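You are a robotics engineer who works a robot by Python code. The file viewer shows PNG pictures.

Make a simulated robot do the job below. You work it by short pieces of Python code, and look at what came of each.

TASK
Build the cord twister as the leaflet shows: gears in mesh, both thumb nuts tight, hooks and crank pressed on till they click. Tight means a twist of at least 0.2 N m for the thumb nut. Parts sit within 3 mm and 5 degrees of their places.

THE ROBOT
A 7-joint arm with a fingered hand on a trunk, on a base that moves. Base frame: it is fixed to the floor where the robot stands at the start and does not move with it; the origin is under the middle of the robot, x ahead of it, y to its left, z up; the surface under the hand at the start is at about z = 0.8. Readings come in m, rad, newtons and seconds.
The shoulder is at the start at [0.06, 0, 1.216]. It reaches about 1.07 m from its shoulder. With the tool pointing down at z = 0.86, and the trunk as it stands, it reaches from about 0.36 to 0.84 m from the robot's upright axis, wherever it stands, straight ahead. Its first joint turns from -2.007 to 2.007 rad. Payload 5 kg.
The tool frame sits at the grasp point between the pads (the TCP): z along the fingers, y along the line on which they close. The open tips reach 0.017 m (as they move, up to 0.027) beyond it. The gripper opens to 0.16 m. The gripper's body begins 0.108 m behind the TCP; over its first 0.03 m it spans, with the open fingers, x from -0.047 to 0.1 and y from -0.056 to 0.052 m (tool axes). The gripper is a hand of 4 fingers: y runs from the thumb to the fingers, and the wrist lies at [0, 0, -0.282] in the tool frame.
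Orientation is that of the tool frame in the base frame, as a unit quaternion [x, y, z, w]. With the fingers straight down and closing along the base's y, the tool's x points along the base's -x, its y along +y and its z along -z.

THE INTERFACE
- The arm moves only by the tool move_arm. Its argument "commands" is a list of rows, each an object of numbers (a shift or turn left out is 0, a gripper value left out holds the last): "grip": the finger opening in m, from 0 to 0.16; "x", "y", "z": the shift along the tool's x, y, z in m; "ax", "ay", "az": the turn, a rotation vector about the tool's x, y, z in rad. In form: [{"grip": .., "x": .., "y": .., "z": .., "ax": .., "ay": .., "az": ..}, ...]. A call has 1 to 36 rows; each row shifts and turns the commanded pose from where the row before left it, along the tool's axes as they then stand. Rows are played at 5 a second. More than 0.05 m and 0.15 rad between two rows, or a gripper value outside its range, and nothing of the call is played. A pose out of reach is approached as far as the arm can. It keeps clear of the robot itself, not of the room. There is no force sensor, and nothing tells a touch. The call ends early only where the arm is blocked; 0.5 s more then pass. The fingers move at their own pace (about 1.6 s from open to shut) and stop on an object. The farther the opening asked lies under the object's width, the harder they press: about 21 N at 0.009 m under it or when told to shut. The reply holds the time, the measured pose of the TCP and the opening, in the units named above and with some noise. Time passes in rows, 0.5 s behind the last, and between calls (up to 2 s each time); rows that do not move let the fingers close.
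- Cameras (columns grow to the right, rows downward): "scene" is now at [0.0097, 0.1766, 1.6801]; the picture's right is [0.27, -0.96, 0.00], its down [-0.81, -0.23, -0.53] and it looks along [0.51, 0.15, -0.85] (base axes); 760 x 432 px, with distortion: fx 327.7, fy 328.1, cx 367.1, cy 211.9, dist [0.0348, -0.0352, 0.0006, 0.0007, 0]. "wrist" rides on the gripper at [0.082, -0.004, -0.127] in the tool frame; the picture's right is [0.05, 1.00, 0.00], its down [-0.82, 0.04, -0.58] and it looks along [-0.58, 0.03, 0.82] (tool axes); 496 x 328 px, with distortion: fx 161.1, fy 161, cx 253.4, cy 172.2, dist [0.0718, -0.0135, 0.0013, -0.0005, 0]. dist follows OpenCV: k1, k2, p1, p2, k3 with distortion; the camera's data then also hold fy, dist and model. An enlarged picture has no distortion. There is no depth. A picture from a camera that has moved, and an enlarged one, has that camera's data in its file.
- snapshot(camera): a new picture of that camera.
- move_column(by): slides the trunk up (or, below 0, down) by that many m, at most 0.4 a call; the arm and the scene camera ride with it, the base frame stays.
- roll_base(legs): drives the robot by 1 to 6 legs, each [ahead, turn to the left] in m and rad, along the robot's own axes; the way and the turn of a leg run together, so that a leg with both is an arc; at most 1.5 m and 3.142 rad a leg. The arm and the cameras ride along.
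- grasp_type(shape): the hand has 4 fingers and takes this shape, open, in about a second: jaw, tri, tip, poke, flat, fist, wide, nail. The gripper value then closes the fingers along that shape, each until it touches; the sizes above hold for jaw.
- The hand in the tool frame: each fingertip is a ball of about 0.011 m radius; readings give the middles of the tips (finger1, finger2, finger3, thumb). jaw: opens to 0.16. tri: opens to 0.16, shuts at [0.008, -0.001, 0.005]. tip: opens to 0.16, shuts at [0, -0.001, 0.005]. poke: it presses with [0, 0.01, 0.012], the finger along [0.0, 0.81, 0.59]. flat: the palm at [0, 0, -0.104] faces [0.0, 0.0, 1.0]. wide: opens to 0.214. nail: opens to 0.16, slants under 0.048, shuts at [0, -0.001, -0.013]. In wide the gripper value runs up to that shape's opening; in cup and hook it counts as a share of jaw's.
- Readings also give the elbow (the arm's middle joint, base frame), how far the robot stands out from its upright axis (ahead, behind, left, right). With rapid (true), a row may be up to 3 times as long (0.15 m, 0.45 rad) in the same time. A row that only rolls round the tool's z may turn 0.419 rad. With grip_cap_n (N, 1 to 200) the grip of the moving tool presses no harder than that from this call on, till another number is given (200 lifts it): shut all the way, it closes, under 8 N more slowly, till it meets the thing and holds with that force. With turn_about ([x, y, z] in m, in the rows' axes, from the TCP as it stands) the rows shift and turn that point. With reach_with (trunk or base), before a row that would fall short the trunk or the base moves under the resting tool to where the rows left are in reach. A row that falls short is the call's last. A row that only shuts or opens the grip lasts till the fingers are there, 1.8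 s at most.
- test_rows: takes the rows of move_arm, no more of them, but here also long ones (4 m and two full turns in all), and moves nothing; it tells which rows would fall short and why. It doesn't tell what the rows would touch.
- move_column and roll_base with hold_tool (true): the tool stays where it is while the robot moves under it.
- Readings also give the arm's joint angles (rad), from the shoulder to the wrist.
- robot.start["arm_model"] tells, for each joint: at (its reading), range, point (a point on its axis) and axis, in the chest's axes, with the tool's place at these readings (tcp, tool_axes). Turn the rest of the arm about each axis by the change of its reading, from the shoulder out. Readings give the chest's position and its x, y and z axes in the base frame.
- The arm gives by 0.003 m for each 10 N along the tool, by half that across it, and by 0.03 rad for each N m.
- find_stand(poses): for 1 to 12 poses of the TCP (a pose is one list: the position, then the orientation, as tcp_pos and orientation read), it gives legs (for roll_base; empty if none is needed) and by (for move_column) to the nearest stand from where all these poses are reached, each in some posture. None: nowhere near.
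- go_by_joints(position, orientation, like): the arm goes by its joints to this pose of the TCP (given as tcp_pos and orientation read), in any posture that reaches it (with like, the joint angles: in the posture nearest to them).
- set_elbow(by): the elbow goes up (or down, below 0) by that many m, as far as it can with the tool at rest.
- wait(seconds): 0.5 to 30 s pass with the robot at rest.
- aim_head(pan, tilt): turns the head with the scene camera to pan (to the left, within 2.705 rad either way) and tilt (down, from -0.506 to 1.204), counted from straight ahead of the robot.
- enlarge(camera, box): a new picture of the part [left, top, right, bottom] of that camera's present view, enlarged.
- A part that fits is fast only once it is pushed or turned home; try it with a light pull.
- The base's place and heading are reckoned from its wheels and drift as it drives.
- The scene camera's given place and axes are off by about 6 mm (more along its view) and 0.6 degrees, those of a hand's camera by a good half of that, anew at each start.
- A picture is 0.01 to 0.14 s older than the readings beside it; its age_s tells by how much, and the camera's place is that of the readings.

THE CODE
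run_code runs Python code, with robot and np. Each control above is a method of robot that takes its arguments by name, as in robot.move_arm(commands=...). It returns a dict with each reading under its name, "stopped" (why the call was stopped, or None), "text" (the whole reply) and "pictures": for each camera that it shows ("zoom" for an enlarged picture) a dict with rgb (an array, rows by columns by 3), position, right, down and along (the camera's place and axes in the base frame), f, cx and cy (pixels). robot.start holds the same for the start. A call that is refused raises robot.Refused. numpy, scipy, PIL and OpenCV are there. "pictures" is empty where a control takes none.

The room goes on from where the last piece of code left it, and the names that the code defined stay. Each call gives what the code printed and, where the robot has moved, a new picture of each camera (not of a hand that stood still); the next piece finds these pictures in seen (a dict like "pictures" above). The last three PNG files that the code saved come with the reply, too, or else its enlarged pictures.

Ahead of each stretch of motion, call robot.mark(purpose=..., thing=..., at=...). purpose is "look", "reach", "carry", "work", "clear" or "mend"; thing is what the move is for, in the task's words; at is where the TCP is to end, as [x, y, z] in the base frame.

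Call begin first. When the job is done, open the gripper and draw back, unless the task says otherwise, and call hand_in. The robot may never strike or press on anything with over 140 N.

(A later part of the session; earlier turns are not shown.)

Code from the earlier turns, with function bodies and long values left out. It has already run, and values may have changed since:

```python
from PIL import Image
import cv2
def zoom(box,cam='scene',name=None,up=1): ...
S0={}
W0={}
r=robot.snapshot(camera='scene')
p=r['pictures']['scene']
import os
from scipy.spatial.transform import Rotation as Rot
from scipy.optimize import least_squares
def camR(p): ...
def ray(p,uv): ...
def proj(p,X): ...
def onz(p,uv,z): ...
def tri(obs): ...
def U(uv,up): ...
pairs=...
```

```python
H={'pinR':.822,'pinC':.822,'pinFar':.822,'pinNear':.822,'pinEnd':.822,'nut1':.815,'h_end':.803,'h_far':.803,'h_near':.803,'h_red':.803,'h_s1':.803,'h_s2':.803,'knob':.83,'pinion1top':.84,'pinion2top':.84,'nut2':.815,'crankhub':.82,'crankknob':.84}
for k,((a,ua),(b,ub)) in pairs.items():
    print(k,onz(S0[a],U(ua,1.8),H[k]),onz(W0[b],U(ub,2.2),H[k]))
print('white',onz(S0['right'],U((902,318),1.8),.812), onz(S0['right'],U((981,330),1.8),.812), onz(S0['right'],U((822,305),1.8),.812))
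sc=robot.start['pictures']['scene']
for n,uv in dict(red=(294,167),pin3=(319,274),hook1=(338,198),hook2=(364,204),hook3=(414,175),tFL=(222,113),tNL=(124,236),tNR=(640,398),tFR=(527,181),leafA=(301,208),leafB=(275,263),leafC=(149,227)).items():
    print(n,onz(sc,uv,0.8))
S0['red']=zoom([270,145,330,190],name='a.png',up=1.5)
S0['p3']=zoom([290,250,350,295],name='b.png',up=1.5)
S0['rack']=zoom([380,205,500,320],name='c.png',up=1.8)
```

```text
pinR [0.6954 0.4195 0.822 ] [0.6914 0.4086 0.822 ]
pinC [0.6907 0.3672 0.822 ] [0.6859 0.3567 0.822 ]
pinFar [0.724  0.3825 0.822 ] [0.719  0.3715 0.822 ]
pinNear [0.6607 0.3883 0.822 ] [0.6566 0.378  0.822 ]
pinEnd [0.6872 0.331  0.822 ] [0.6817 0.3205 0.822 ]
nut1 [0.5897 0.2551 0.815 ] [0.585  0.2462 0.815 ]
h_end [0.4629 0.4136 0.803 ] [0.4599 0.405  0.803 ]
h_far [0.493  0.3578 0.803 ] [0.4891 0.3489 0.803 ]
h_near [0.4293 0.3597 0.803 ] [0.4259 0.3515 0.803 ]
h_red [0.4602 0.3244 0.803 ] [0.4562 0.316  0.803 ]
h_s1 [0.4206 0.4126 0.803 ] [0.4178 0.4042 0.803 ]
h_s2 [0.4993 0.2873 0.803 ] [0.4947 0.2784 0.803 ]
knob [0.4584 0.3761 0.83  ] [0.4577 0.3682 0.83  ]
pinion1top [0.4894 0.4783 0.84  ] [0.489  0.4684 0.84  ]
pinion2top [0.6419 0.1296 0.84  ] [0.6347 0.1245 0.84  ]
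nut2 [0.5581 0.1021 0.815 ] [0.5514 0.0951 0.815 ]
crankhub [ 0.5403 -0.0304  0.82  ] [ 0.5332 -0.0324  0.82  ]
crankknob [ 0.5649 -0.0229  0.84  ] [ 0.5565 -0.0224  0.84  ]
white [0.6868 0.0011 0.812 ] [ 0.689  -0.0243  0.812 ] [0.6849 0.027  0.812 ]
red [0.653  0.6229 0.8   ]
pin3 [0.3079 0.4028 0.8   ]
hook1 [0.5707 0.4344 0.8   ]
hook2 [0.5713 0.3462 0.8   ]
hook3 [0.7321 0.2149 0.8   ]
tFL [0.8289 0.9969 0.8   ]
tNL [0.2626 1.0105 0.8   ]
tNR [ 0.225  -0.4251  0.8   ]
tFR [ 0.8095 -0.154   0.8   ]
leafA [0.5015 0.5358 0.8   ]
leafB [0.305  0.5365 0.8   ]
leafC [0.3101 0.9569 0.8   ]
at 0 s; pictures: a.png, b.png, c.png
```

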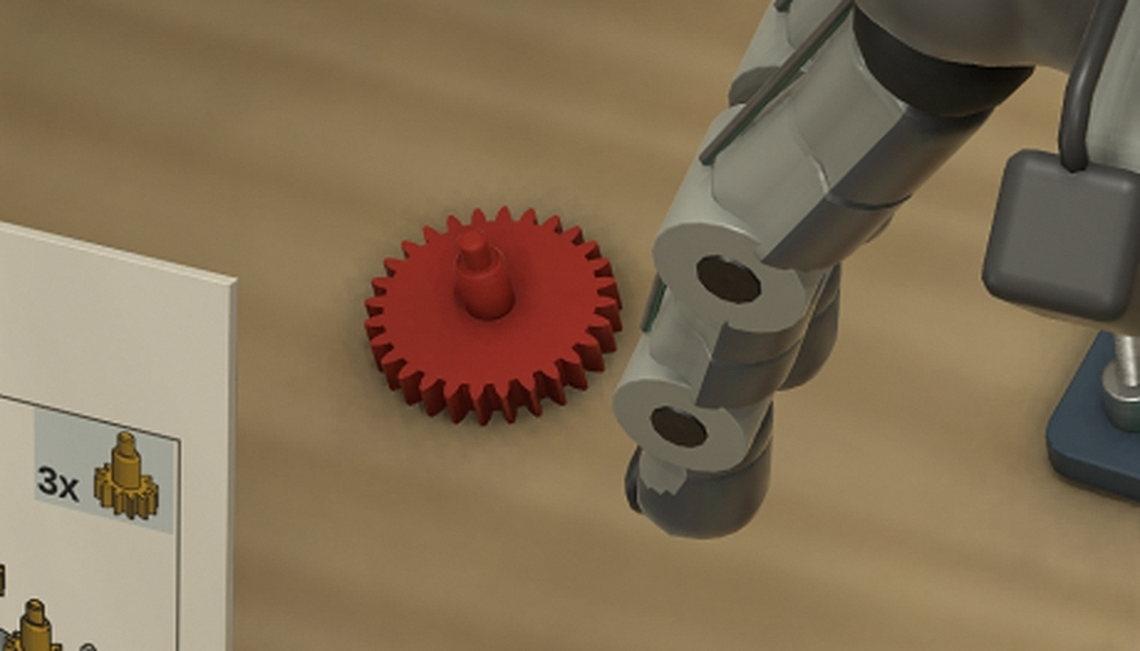

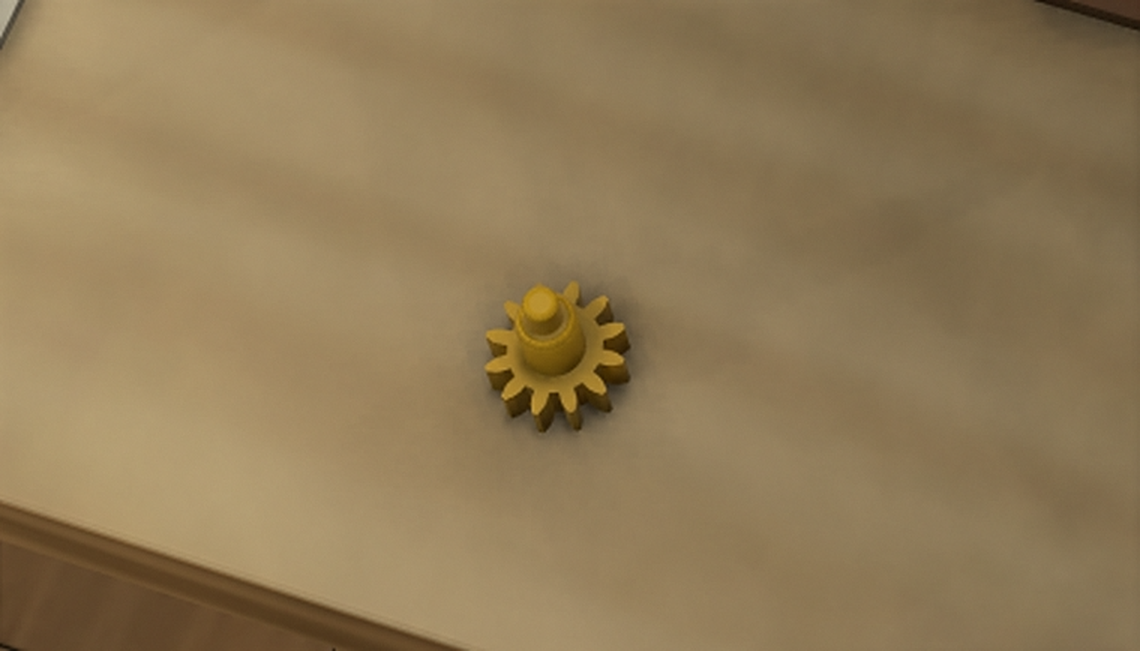

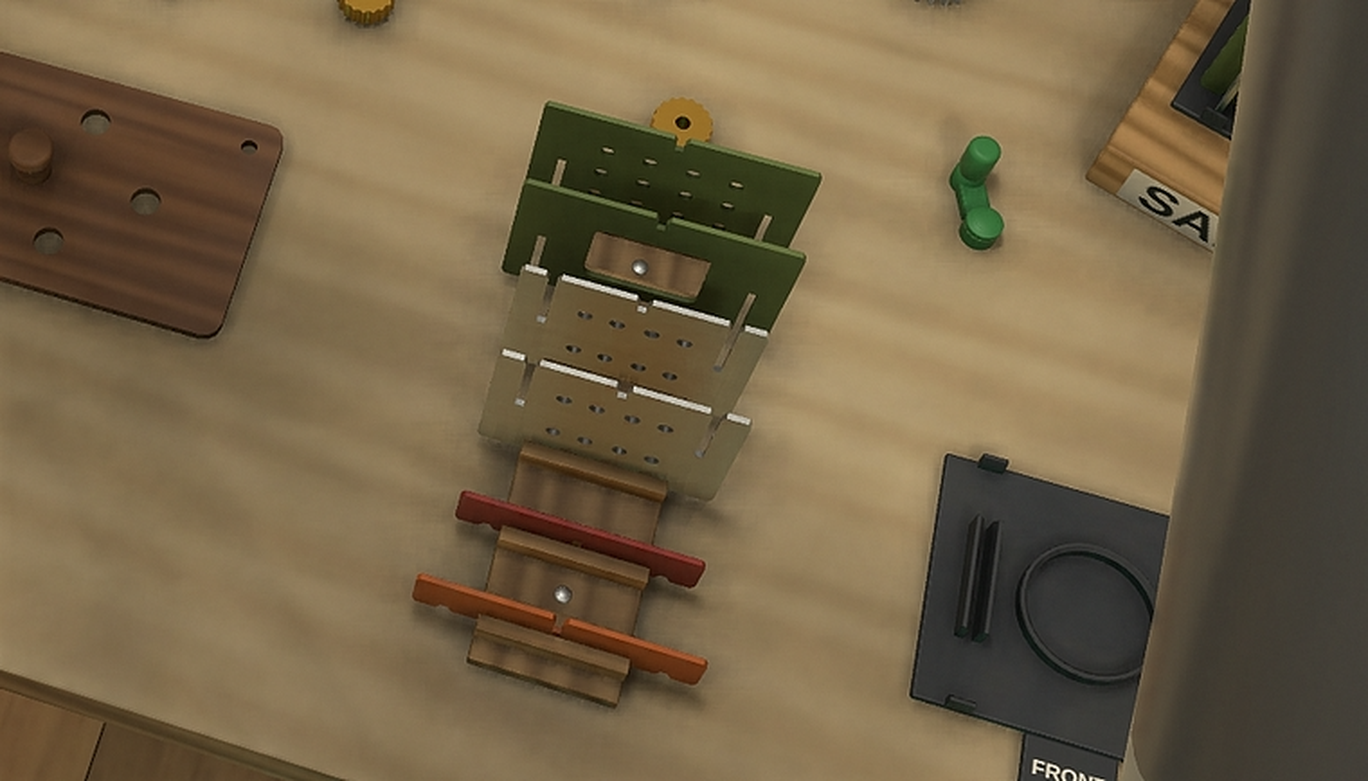

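```python
import pickle, json
PICS={}
for k,z in S0.items(): PICS['S0_'+k]=z
for k,z in W0.items(): PICS['W0_'+k]=z
PICS['S0_full']=robot.start['pictures']['scene']; PICS['W0_full']=robot.start['pictures']['wrist']
def Rdown(yaw_deg):
    # yaw 0: tool y along base +y
    return Rot.from_euler('z',yaw_deg,degrees=True).as_matrix()@np.diag([-1.,1,-1])
LOG=[]
def show(r):
    LOG.append({k:v for k,v in r.items() if k!='pictures'})
    R=Rot.from_quat(r['orientation']).as_matrix()
    yaw=np.degrees(np.arctan2(-R[0,1],R[1,1]))
    print('t',r['t'],'tcp',r['tcp_pos'],'yaw %.2f'%yaw,'zax',R[:2,2],'open',r['opening'],'stopped',r['stopped'])
    print('  q',r['joint angles'],'tips',r['fingertips'])
robot.mark(purpose='reach',thing='white gear',at=[0.685,0.0,0.818])
r=robot.grasp_type(shape='tip'); print(r['text']); show(r)
```

```text
t: 0.9
tcp_pos: [0.4396, 0.3331, 1.1042]
orientation: [-0.001, 1.0, 0.0, 0.0]
opening: 0.1599
shape: tip
fingertips: [[0.0303, 0.1241, -0.0135], [0.0001, 0.0896, 0.0065], [-0.0292, 0.1244, -0.0139], [-0.0004, -0.0933, 0.0043]]
joint angles: [-0.41, 0.328, 0.367, 1.854, -0.454, 1.155, -1.051]
elbow: [0.1991, 0.0763, 1.5677]
trunk travel left (down, up): [-0.825, 0.165]
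robot x, y, heading: [-0.0015, 0.0032, 0.004]
stands out: [0.502, 0.302, 0.471, 0.345]
chest position: [0.001, 0.0016, 1.2153]
chest axes: [[1.0, 0.0, -0.0001], [0.0, 1.0, -0.0002], [0.0001, 0.0002, 1.0]]
head pan, tilt: [0.276, 1.007]
t 0.9 tcp [0.4396, 0.3331, 1.1042] yaw 0.11 zax [0. 0.] open 0.1599 stopped None
  q [-0.41, 0.328, 0.367, 1.854, -0.454, 1.155, -1.051] tips [[0.0303, 0.1241, -0.0135], [0.0001, 0.0896, 0.0065], [-0.0292, 0.1244, -0.0139], [-0.0004, -0.0933, 0.0043]]
at 1 s; pictures: scene, wrist
```

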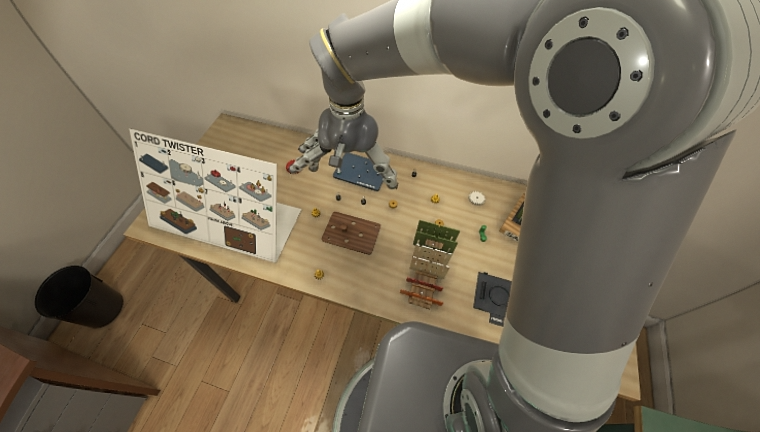

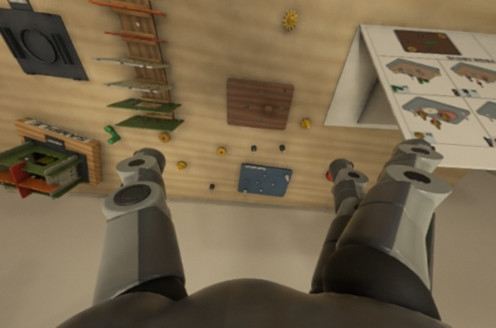

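```python
def pose(p,yaw): return [float(x) for x in p]+[float(x) for x in Rot.from_matrix(Rdown(yaw)).as_quat()]
P=dict(white=(0.685,0.0,0.818),red=(0.64,0.605,0.83),ctr=(0.688,0.362,0.83),stud2=(0.72,0.325,0.85),stud1=(0.655,0.45,0.85),p3=(0.303,0.395,0.83),crank=(0.535,-0.03,0.82),redup=(0.64,0.605,0.93),hook3=(0.73,0.21,0.82))
for k,p in P.items():
    print(k,robot.find_stand(poses=[pose(p,0)])['text'])
print(robot.find_stand(poses=[pose(p,0) for p in P.values()])['text'])
sc=seen['scene']
for uv in [(340,410),(352,378),(368,364),(385,335),(410,322),(500,345),(362,430)]:
    print(uv,[onz(sc,uv,z)[:2].round(3) for z in (0.15,0.3,0.9,1.0,1.1)])
zoom([300,290,560,432],name='a.png',up=1.6)
zoom([100,180,380,432],name='b.png',up=1.6)
```

```text
white legs: []
by: -0.1
red legs: [[0.0, 0.785], [0.2121, 0.0], [0.0, -0.785]]
by: -0.1
ctr legs: [[0.0, 0.785], [0.1061, 0.0], [0.0, -0.785]]
by: 0.0
stud2 legs: [[0.15, 0.0]]
by: 0.0
stud1 legs: [[0.0, 0.464], [0.1677, 0.0], [0.0, -0.464]]
by: 0.0
p3 legs: []
by: 0.0
crank legs: []
by: 0.0
redup legs: [[0.0, 0.785], [0.2121, 0.0], [0.0, -0.785]]
by: 0.0
hook3 legs: [[0.0, 0.785], [0.1061, 0.0], [0.0, -0.785]]
by: 0.0
legs: [[0.0, 0.588], [0.2704, 0.0], [0.0, -0.588]]
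by: 0.1
(340, 410) [array([0.016, 0.291]), array([0.016, 0.279]), array([0.013, 0.235]), array([0.013, 0.227]), array([0.012, 0.22 ])]
(352, 378) [array([0.137, 0.278]), array([0.125, 0.268]), array([0.075, 0.228]), array([0.066, 0.222]), array([0.058, 0.215])]
(368, 364) [array([0.207, 0.228]), array([0.187, 0.223]), array([0.11 , 0.203]), array([0.097, 0.2  ]), array([0.084, 0.196])]
(385, 335) [array([0.34 , 0.187]), array([0.307, 0.186]), array([0.178, 0.182]), array([0.156, 0.181]), array([0.135, 0.181])]
(410, 322) [array([0.425, 0.092]), array([0.385, 0.1  ]), array([0.222, 0.133]), array([0.194, 0.139]), array([0.167, 0.145])]
(500, 345) [array([ 0.438, -0.305]), array([ 0.396, -0.258]), array([ 0.228, -0.069]), array([ 0.2  , -0.037]), array([ 0.172, -0.006])]
(362, 430) [array([-0.023,  0.188]), array([-0.02 ,  0.187]), array([-0.007,  0.182]), array([-0.005,  0.182]), array([-0.003,  0.181])]
at 1 s; pictures: scene, wrist, a.png, b.png
```

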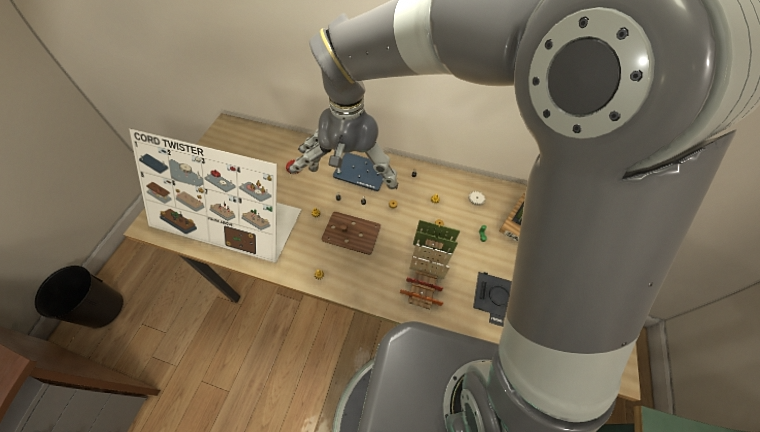

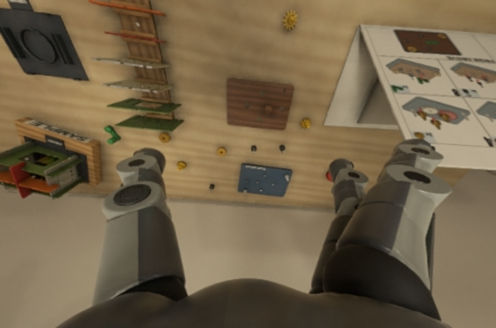

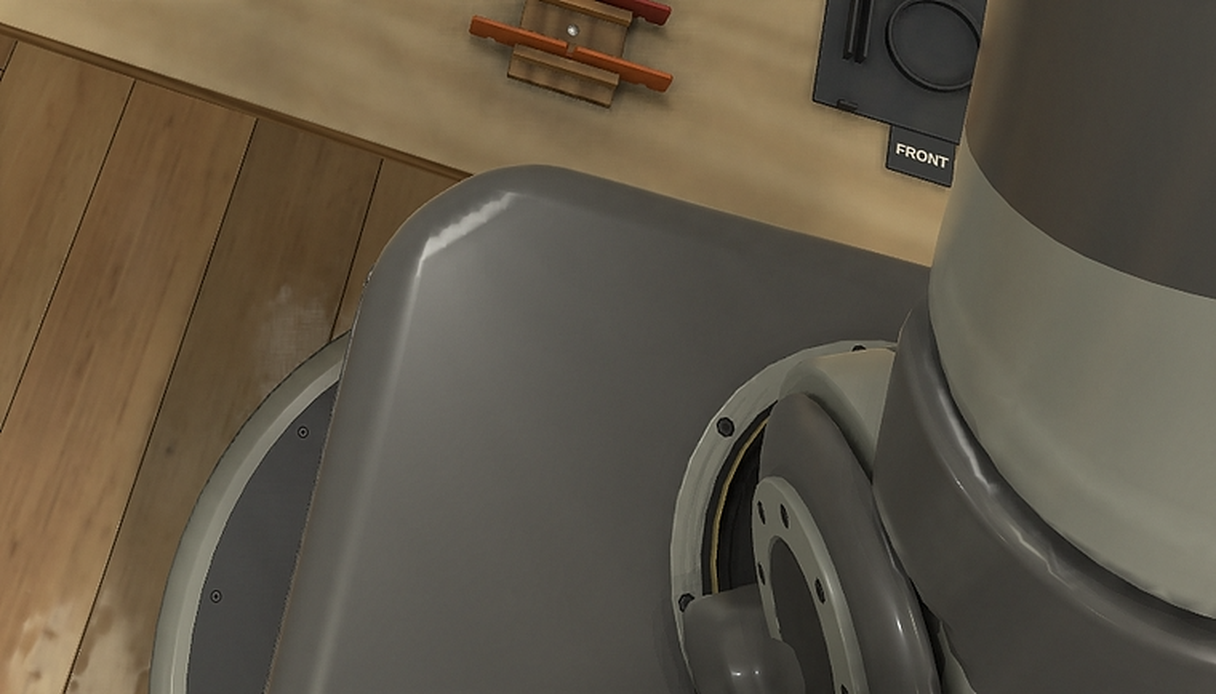

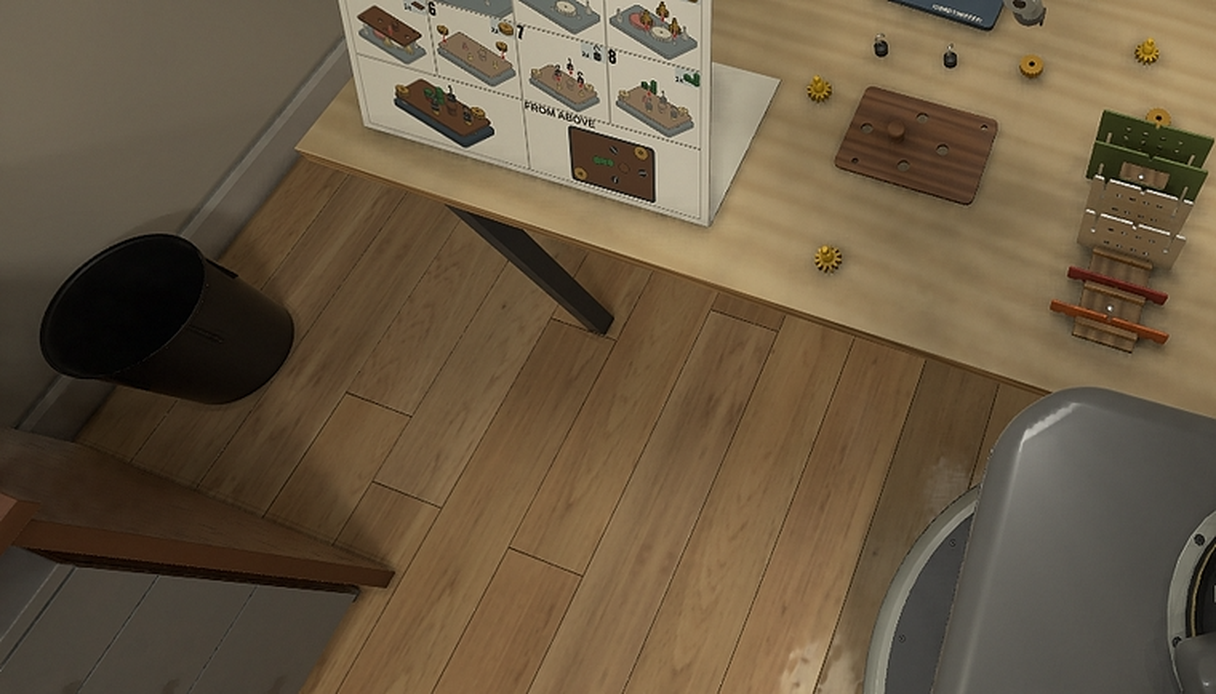

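```python
from scipy.spatial.transform import Slerp
def Rt(yaw,tilt=0):
    # tilt>0: the fingers point away from the camera side (wrist leans toward the camera side)
    return Rdown(yaw)@Rot.from_euler('y',-tilt,degrees=True).as_matrix()
CMD={'p':np.array([0.439,0.3319,1.1043]),'R':Rdown(0),'g':0.16}
def row(p0,R0,p1,R1,g=None):
    d=R0.T@(np.array(p1)-p0); w=Rot.from_matrix(R0.T@R1).as_rotvec()
    r=dict(x=float(d[0]),y=float(d[1]),z=float(d[2]),ax=float(w[0]),ay=float(w[1]),az=float(w[2]))
    if g is not None: r['grip']=float(g)
    return r
def test(wps):
    p,R=CMD['p'],CMD['R'];rows=[]
    for q,Q in wps: rows.append(row(p,R,q,Q)); p,R=np.array(q),Q
    return robot.test_rows(commands=rows)['text']
print(Rt(46,22)[:,2])
print(test([((0.685,0,0.9),Rt(-20)),((0.685,0,0.818),Rt(-20)),((0.685,0,0.9),Rt(-20)),((0.688,0.362,0.9),Rt(-35)),((0.688,0.362,0.825),Rt(-35)),((0.688,0.362,0.92),Rt(-35)),((0.64,0.605,0.92),Rt(46,22)),((0.64,0.605,0.83),Rt(46,22)),((0.64,0.605,0.92),Rt(46,22))]))
print(test([((0.655,0.45,0.92),Rt(0)),((0.655,0.45,0.84),Rt(0)),((0.72,0.325,0.84),Rt(0)),((0.72,0.38,0.83),Rt(0)),((0.72,0.38,0.93),Rt(0)),((0.303,0.395,0.93),Rt(0)),((0.303,0.395,0.83),Rt(0))]))
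print(test([((0.64,0.605,0.92),Rt(46,0))]))
print(test([((0.64,0.605,0.92),Rt(46,15)),((0.64,0.605,0.83),Rt(46,15))]))
```

```text
[ 0.2602  0.2695 -0.9272]
every row is in reach
fingertips at the last pose, as now bent (base frame): [[0.528, 0.668, 0.922], [0.577, 0.67, 0.913], [0.566, 0.708, 0.944], [0.708, 0.542, 0.916]]
every row is in reach
fingertips at the last pose, as now bent (base frame): [[0.273, 0.519, 0.844], [0.303, 0.485, 0.823], [0.333, 0.519, 0.844], [0.303, 0.302, 0.826]]
would fall short: row 1 (row 1: the arm is stretched; short by 0.061 m and 0.122 rad; no clear posture reaches the last pose from here; it does with the base 0.2 m ahead and 0.0 to the left; it does with the tool turned by [0.384, -0.367, 0.0] rad about the base axes; with reach_with the robot looks for a place from which the rows are in reach)
fingertips at the last pose, as now bent (base frame): [[0.53, 0.67, 0.934], [0.575, 0.668, 0.913], [0.572, 0.713, 0.934], [0.707, 0.541, 0.916]]
every row is in reach
fingertips at the last pose, as now bent (base frame): [[0.528, 0.668, 0.836], [0.577, 0.669, 0.823], [0.568, 0.71, 0.851], [0.708, 0.541, 0.826]]
at 1 s; pictures: scene, wrist
```

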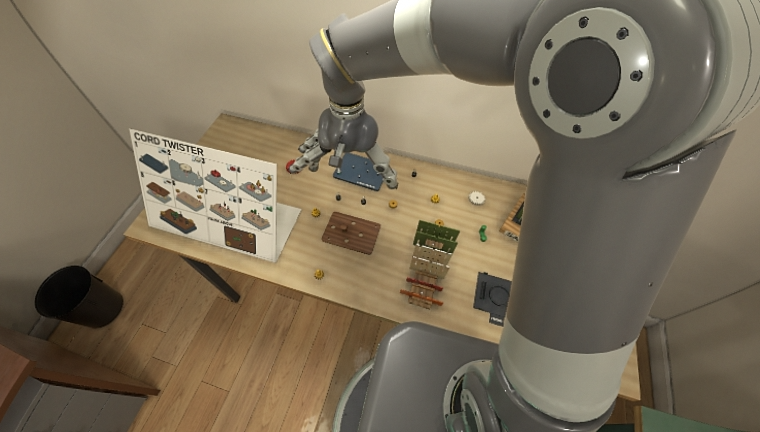

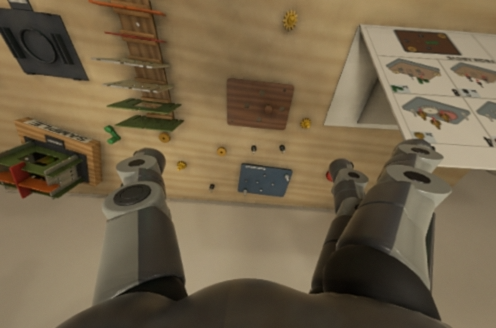

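```python
import time
def zat(X,cam='wrist',mag=6,key=None,name=None,up=1,full=None):
    p=full if full is not None else robot.snapshot(camera=cam)['pictures'][cam]
    u,v=proj(p,X)[0]; Hh,Ww=p['rgb'].shape[:2]; w,h=Ww/mag/2,Hh/mag/2
    if not(0<u<Ww and 0<v<Hh): return None
    u=np.clip(u,w,Ww-w); v=np.clip(v,h,Hh-h)
    z=zoom([round(u-w),round(v-h),round(u+w),round(v+h)],cam=cam,name=name,up=up)
    if key: PICS[key]=z
    return z
OBJ=dict(base=(0.685,0.365,0.815),nut1=(0.585,0.246,0.81),nut2=(0.551,0.095,0.81),hook1=(0.562,0.425,0.815),hook2=(0.563,0.337,0.815),hook3=(0.722,0.208,0.815),
  p1=(0.489,0.468,0.82),p2=(0.635,0.124,0.82),p3=(0.303,0.395,0.82),white=(0.68,-0.003,0.81),red=(0.64,0.605,0.82),crank=(0.545,-0.028,0.82),plateA=(0.455,0.38,0.805),plateB=(0.465,0.31,0.805),stud1=(0.652,0.447,0.83),stud2=(0.72,0.325,0.83))
def survey(tag,names,cam='wrist',mag=6):
    full=robot.snapshot(camera=cam)['pictures'][cam]; PICS[tag+'_full']=full
    for n in names: zat(OBJ[n],cam,mag,key=tag+'_'+n,full=full)
def sheet(keys,name,cols=3,up=1):
    ims=[PICS[k]['rgb'].copy() for k in keys if k in PICS]; ks=[k for k in keys if k in PICS]
    h=max(i.shape[0] for i in ims); w=max(i.shape[1] for i in ims)
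    S=np.zeros((h*((len(ims)+cols-1)//cols),w*cols,3),np.uint8)
    for j,(i,k) in enumerate(zip(ims,ks)):
        cv2.putText(i,k,(3,14),0,0.5,(255,255,0),1)
        S[(j//cols)*h:(j//cols)*h+i.shape[0],(j%cols)*w:(j%cols)*w+i.shape[1]]=i
    if up!=1: S=cv2.resize(S,None,fx=up,fy=up,interpolation=cv2.INTER_CUBIC)
    Image.fromarray(S).save(name)
t0=time.time()
survey('Wa',['base','nut1','nut2','plateA','plateB','p1','p2','p3','hook1','hook2','hook3','crank','red'])
survey('Sa',['base','nut1','white','plateA','p3','red'],cam='scene')
print(time.time()-t0)

def plan(wps,v=0.04,w=0.14,blend=0.03,ease=True,g=None):
    """wps: list of (p,R[,vmax]); smooth path from the commanded pose, corners rounded"""
    Ps=[CMD['p']]+[np.array(x[0],float) for x in wps]; Rs=[CMD['R']]+[x[1] for x in wps]
    Vs=[(x[2] if len(x)>2 else v) for x in wps]
    n=len(wps); N=200; pts=[];rot=[];vel=[]
    for i in range(n):
        s=np.linspace(0,1,N,endpoint=False) if i<n-1 else np.linspace(0,1,N+1)
        pts.append(Ps[i]+np.outer(s,Ps[i+1]-Ps[i])); vel+= [Vs[i]]*len(s)
        rot.append(Slerp([0,1],Rot.from_matrix([Rs[i],Rs[i+1]]))(s).as_matrix())
    pts=np.vstack(pts); rot=np.vstack(rot); vel=np.array(vel)
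    for i in range(1,n):
        L0=np.linalg.norm(Ps[i]-Ps[i-1]);L1=np.linalg.norm(Ps[i+1]-Ps[i])
        if min(L0,L1)<1e-6: continue
        b=min(blend,0.5*L0,0.5*L1); k0=int(N*b/L0);k1=int(N*b/L1)
        if k0<1 or k1<1: continue
        a,c=pts[i*N-k0].copy(),pts[i*N+k1].copy()
        t=np.r_[np.linspace(0,.5,k0,endpoint=False),np.linspace(.5,1,k1+1)][:,None]
        pts[i*N-k0:i*N+k1+1]=(1-t)**2*a+2*t*(1-t)*Ps[i]+t*t*c
    dp=np.linalg.norm(np.diff(pts,axis=0),axis=1)
    da=(Rot.from_matrix(rot[:-1]).inv()*Rot.from_matrix(rot[1:])).magnitude()
    c=np.r_[0,np.cumsum(np.maximum(np.maximum(dp/vel[:-1],da/w),1e-9))]; T=c[-1]
    m=max(1,int(np.ceil(T+(1.0 if ease and T>1.5 else 0)-1e-6)))
    st=np.ones(m)
    if ease and m>=3: st[0]=st[-1]=0.5
    tt=np.cumsum(st)/st.sum()*T
    idx=np.interp(tt,c,np.arange(len(c)))
    out=[]
    for x in idx:
        i=min(int(x),len(c)-2); f=x-i
        out.append((pts[i]*(1-f)+pts[i+1]*f, Slerp([0,1],Rot.from_matrix([rot[i],rot[i+1]]))(f).as_matrix()))
    out[-1]=(Ps[-1],Rs[-1])
    return out
def play(poses,grips=None,**kw):
    r=None
    for s in range(0,len(poses),36):
        p,R=CMD['p'],CMD['R'];rows=[]
        for j,(q,Q) in enumerate(poses[s:s+36]):
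            g=None if grips is None else grips[s+j]
            rows.append(row(p,R,q,Q,g)); p,R=np.array(q,float),Q
        r=robot.move_arm(commands=rows,**kw)
        CMD['p'],CMD['R']=p,R
        if grips is not None:
            gg=[x for x in grips[s:s+36] if x is not None]
            if gg: CMD['g']=gg[-1]
        if r['stopped']: print('STOPPED',r['text']); break
    global LAST; LAST=r
    show(r); state()
    return r
def go(wps,g=None,gfrom=0,**kw):
    pk={k:kw.pop(k) for k in ('v','w','blend','ease') if k in kw}
    ps=plan(wps,**pk)
    gr=None if g is None else [g if j>=gfrom else None for j in range(len(ps))]
    return play(ps,gr,**kw)
def grip(g,n=1,**kw):
    return play([(CMD['p'],CMD['R'])]*n,[g]*n,**kw)
# the camera in the tool frame, as the robot reports it
_p=PICS['Wa_full']; _R=np.array(robot.start['arm_model']['tool_axes']).T; _t=np.array([0.439,0.3319,1.1043])
_R=Rot.from_matrix(_R).as_matrix()
Rtc=_R.T@camR(_p); ttc=_R.T@(np.array(_p['position'])-_t); print(Rtc,ttc)
def toolpose(p):
    R=camR(p)@Rtc.T; return np.array(p['position'])-R@ttc,R
def state():
    p=robot.snapshot(camera='wrist')['pictures']['wrist']; t,R=toolpose(p)
    print('  cam-derived tcp',t,' minus cmd mm',(t-CMD['p'])*1000,' rot err deg',np.degrees(Rot.from_matrix(R@CMD['R'].T).as_rotvec()))
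    return t,R
r=go([((0.60,0.25,0.99),Rt(0))],g=0.075)
print(r['text'])
survey('Wb',['base','stud1','stud2','nut1','nut2','p1','p2','hook1','hook2','hook3','white','crank','red'])
survey('Sb',['base','stud1','red','plateA'],cam='scene')
sheet(['Wb_'+n for n in ['base','stud1','stud2','nut1','nut2','p2','hook1','hook2','hook3','white','crank','red']],'a.png')
sheet(['Sb_base','Sb_red'],'b.png',2)
```

```text
10.949134826660156
[[ 0.0522 -0.8158 -0.576 ]
 [ 0.9986  0.0426  0.0302]
 [-0.0001 -0.5768  0.8169]] [ 0.0816 -0.0046 -0.1274]
t 2.8 tcp [0.6002, 0.2513, 0.9907] yaw 0.11 zax [-0.002 -0.   ] open 0.078 stopped None
  q [-0.237, 0.682, 0.272, 1.606, -0.497, 1.033, -1.257] tips [[0.0301, 0.1225, -0.0127], [0.0001, 0.0446, 0.0059], [-0.0299, 0.1224, -0.0126], [0.0001, -0.0552, 0.005]]
  cam-derived tcp [0.5999 0.2509 0.9894]  minus cmd mm [-0.0689  0.855  -0.5804]  rot err deg [-0.0301  0.1186 -0.0927]
t: 2.8
tcp_pos: [0.6002, 0.2513, 0.9907]
orientation: [-0.001, 1.0, 0.0, -0.001]
opening: 0.078
shape: tip
fingertips: [[0.0301, 0.1225, -0.0127], [0.0001, 0.0446, 0.0059], [-0.0299, 0.1224, -0.0126], [0.0001, -0.0552, 0.005]]
joint angles: [-0.237, 0.682, 0.272, 1.606, -0.497, 1.033, -1.257]
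elbow: [0.3238, 0.0726, 1.4936]
joints allow a turn about the tool's z of: [5.934, -1.92]
trunk travel left (down, up): [-0.825, 0.165]
robot x, y, heading: [-0.0015, 0.0032, 0.004]
stands out: [0.661, 0.302, 0.389, 0.345]
chest position: [0.001, 0.0017, 1.2153]
chest axes: [[1.0, 0.0, -0.0001], [0.0, 1.0, -0.0003], [0.0001, 0.0003, 1.0]]
head pan, tilt: [0.276, 1.007]
at 3 s; pictures: scene, wrist, a.png, b.png
```

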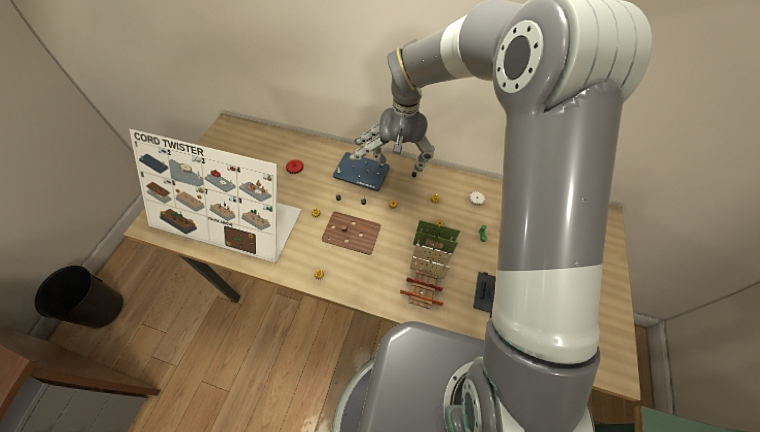

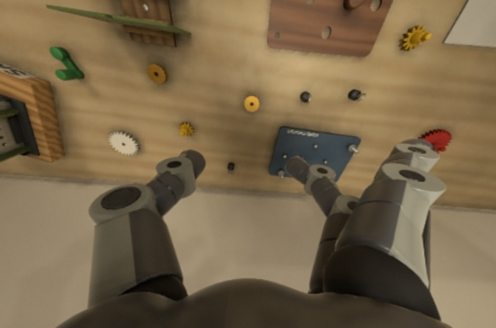

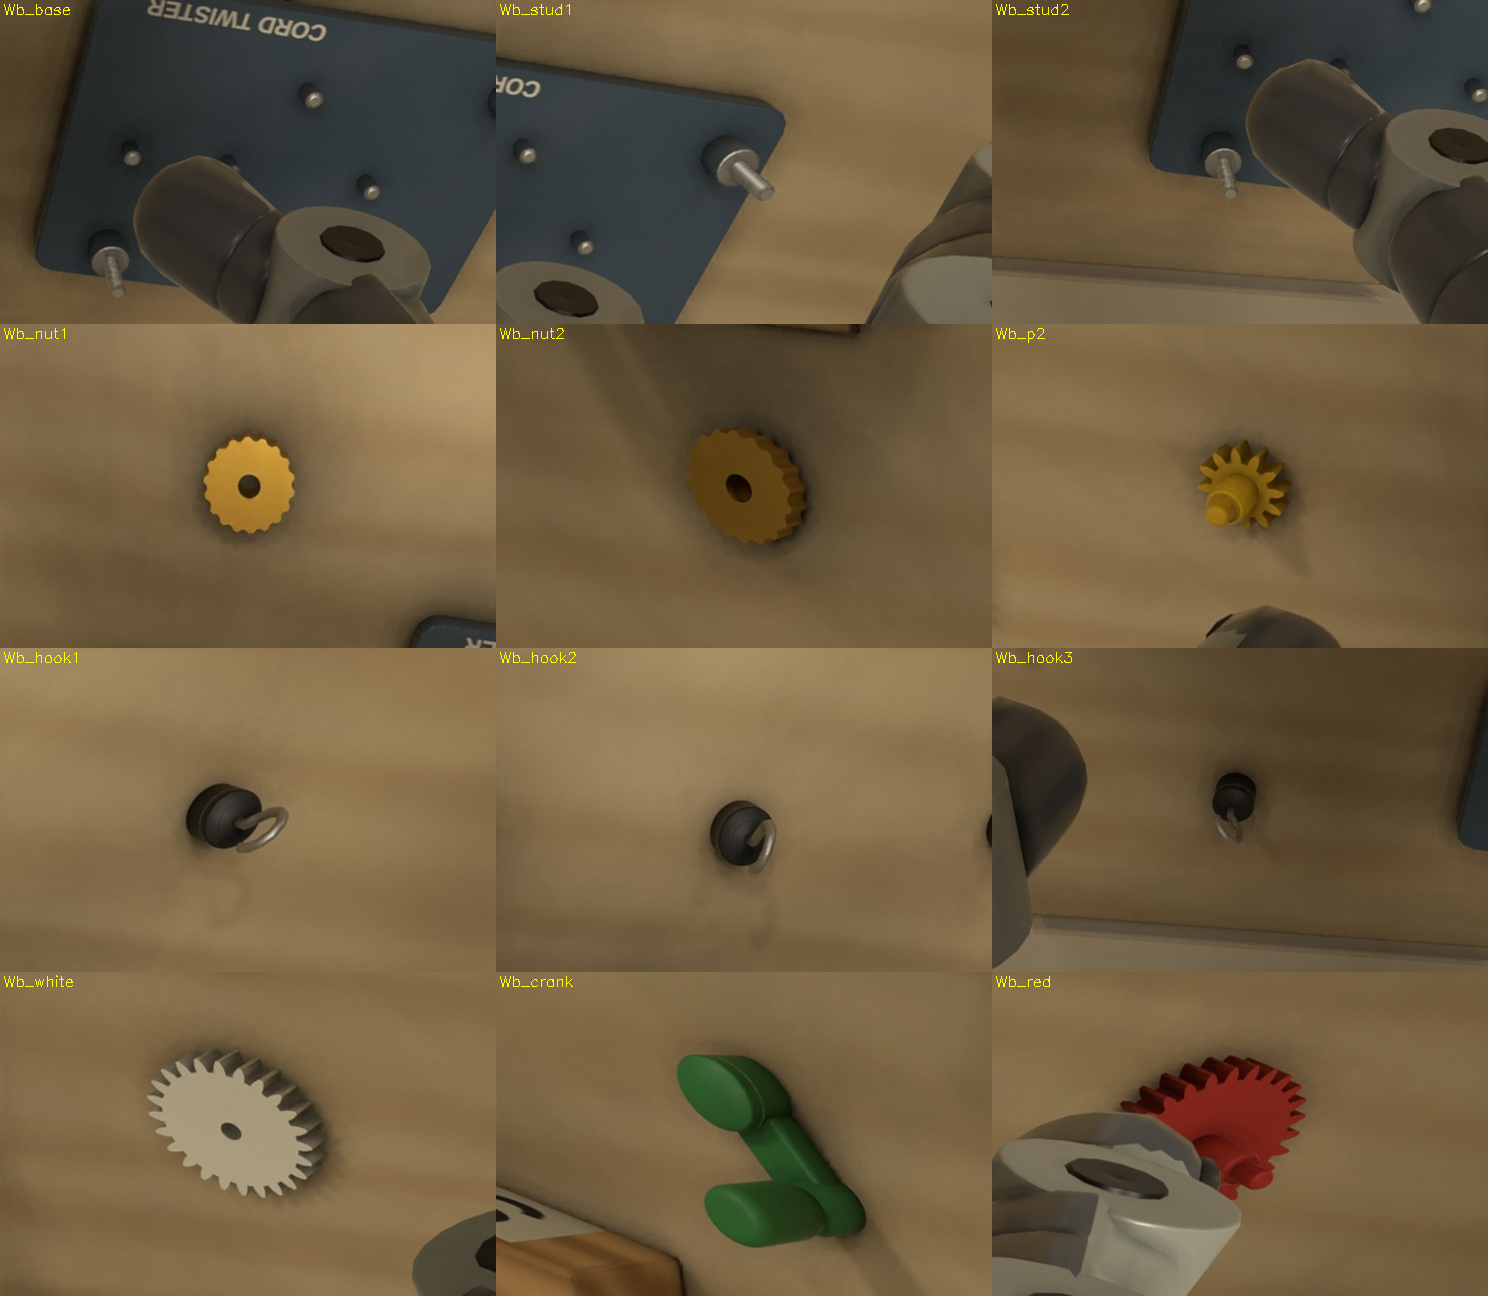

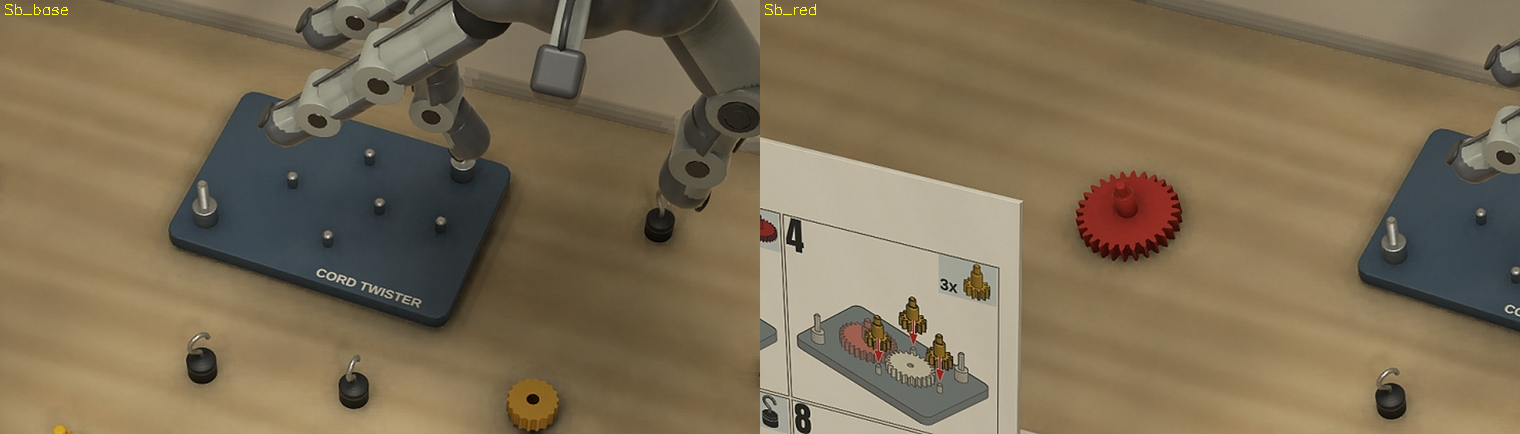

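```python
from scipy.ndimage import map_coordinates, gaussian_filter, gaussian_filter1d
CAL={'w':np.zeros(6),'s':np.zeros(6)}   # corrections in the camera's own axes: shift, rotvec
def kind(p): return 'w' if p['rgb'].shape[1]<600 else 's'
def cal(p,c=None):
    c=CAL[kind(p)] if c is None else c
    R=camR(p); R2=R@Rot.from_rotvec(c[3:]).as_matrix()
    q=dict(p); q['position']=np.array(p['position'])+R@c[:3]; q['right'],q['down'],q['along']=R2.T
    return q
def samp(p,X,img=None):
    sh=X.shape[:-1]; uv=proj(p,X.reshape(-1,3)); img=p['rgb'] if img is None else img
    if img.ndim==2: return map_coordinates(img.astype(float),[uv[:,1],uv[:,0]],order=1,mode='nearest').reshape(sh)
    return np.stack([map_coordinates(img[...,k].astype(float),[uv[:,1],uv[:,0]],order=1,mode='nearest') for k in range(3)],-1).reshape(sh+(3,))
def ortho(p,C,half=0.035,res=0.0001,grid=True):
    # top view: up = +x, left = +y
    n=int(round(half/res)); a=np.arange(-n,n+1)*res
    X=np.stack(np.broadcast_arrays(C[0]-a[:,None],C[1]-a[None,:],C[2]),-1)
    im=np.ascontiguousarray(np.clip(samp(p,X),0,255).astype(np.uint8))
    if grid: cv2.drawMarker(im,(n,n),(0,255,255),cv2.MARKER_CROSS,12,1)
    return im
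def circ(p,C,r,tol=0.001,sign=0,arc=(0,360),fixr=False,it=3,img=None,n=72):
    """fit a level circle at height C[2]; sign=+1: brighter outside"""
    C=np.array(C,float); th=np.radians(np.linspace(arc[0],arc[1],n,endpoint=False)); e=np.stack([np.cos(th),np.sin(th),0*th],1)
    for k in range(it):
        t=tol if k==0 else max(tol*0.5,0.0005)
        rr=np.linspace(max(r-t,0.0002),r+t,61)
        V=samp(p,C+e[:,None,:]*rr[None,:,None],img)
        if V.ndim==2: V=V[...,None]
        G=gaussian_filter1d(V,max(1,0.00012/(rr[1]-rr[0])),axis=1,order=1,mode='nearest')
        g=np.linalg.norm(G,axis=2) if sign==0 else sign*G.sum(2)
        j=np.argmax(g,1); wt=np.maximum(g[np.arange(n),j],0); wt=np.sqrt(np.minimum(wt/(np.median(wt)+1e-9),1))
        Q=C[:2]+e[:,:2]*rr[j][:,None]
        f=lambda x:wt*(np.linalg.norm(Q-x[:2],axis=1)-(r if fixr else x[2]))*1000
        s=least_squares(f,[C[0],C[1],r],loss='cauchy',f_scale=0.12,x_scale=1e-3); C[:2]=s.x[:2]
        if not fixr: r=s.x[2]
    return C,r,float(np.median(np.abs(s.fun)))
def draw(p,circles=(),pts=(),up=2,col=(0,255,255)):
    im=cv2.resize(p['rgb'],None,fx=up,fy=up,interpolation=cv2.INTER_CUBIC); th=np.linspace(0,2*np.pi,49)
    for C,r in circles:
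        uv=(proj(p,np.array(C)+r*np.stack([np.cos(th),np.sin(th),0*th],1))+.5)*up-.5
        for a in uv: cv2.circle(im,(int(round(a[0])),int(round(a[1]))),0,col,1)
    for X in pts:
        a=(proj(p,X)[0]+.5)*up-.5; cv2.drawMarker(im,(int(round(a[0])),int(round(a[1]))),(255,0,255),cv2.MARKER_CROSS,7,1)
    return im
def tile(ims,name,cols=3):
    h=max(i.shape[0] for i in ims); w=max(i.shape[1] for i in ims)
    S=np.zeros((h*((len(ims)+cols-1)//cols),w*cols,3),np.uint8)
    for j,i in enumerate(ims): S[(j//cols)*h:(j//cols)*h+i.shape[0],(j%cols)*w:(j%cols)*w+i.shape[1]]=i
    Image.fromarray(S).save(name)
sheet(['Wa_'+n for n in ['base','nut1','nut2','plateA','plateB','p1','p2','p3','hook1','hook3','crank','red']],'a.png')
sheet(['Sa_'+n for n in ['base','nut1','white','plateA','p3','red']],'b.png',2)
```

```text
at 3 s; pictures: a.png, b.png
```

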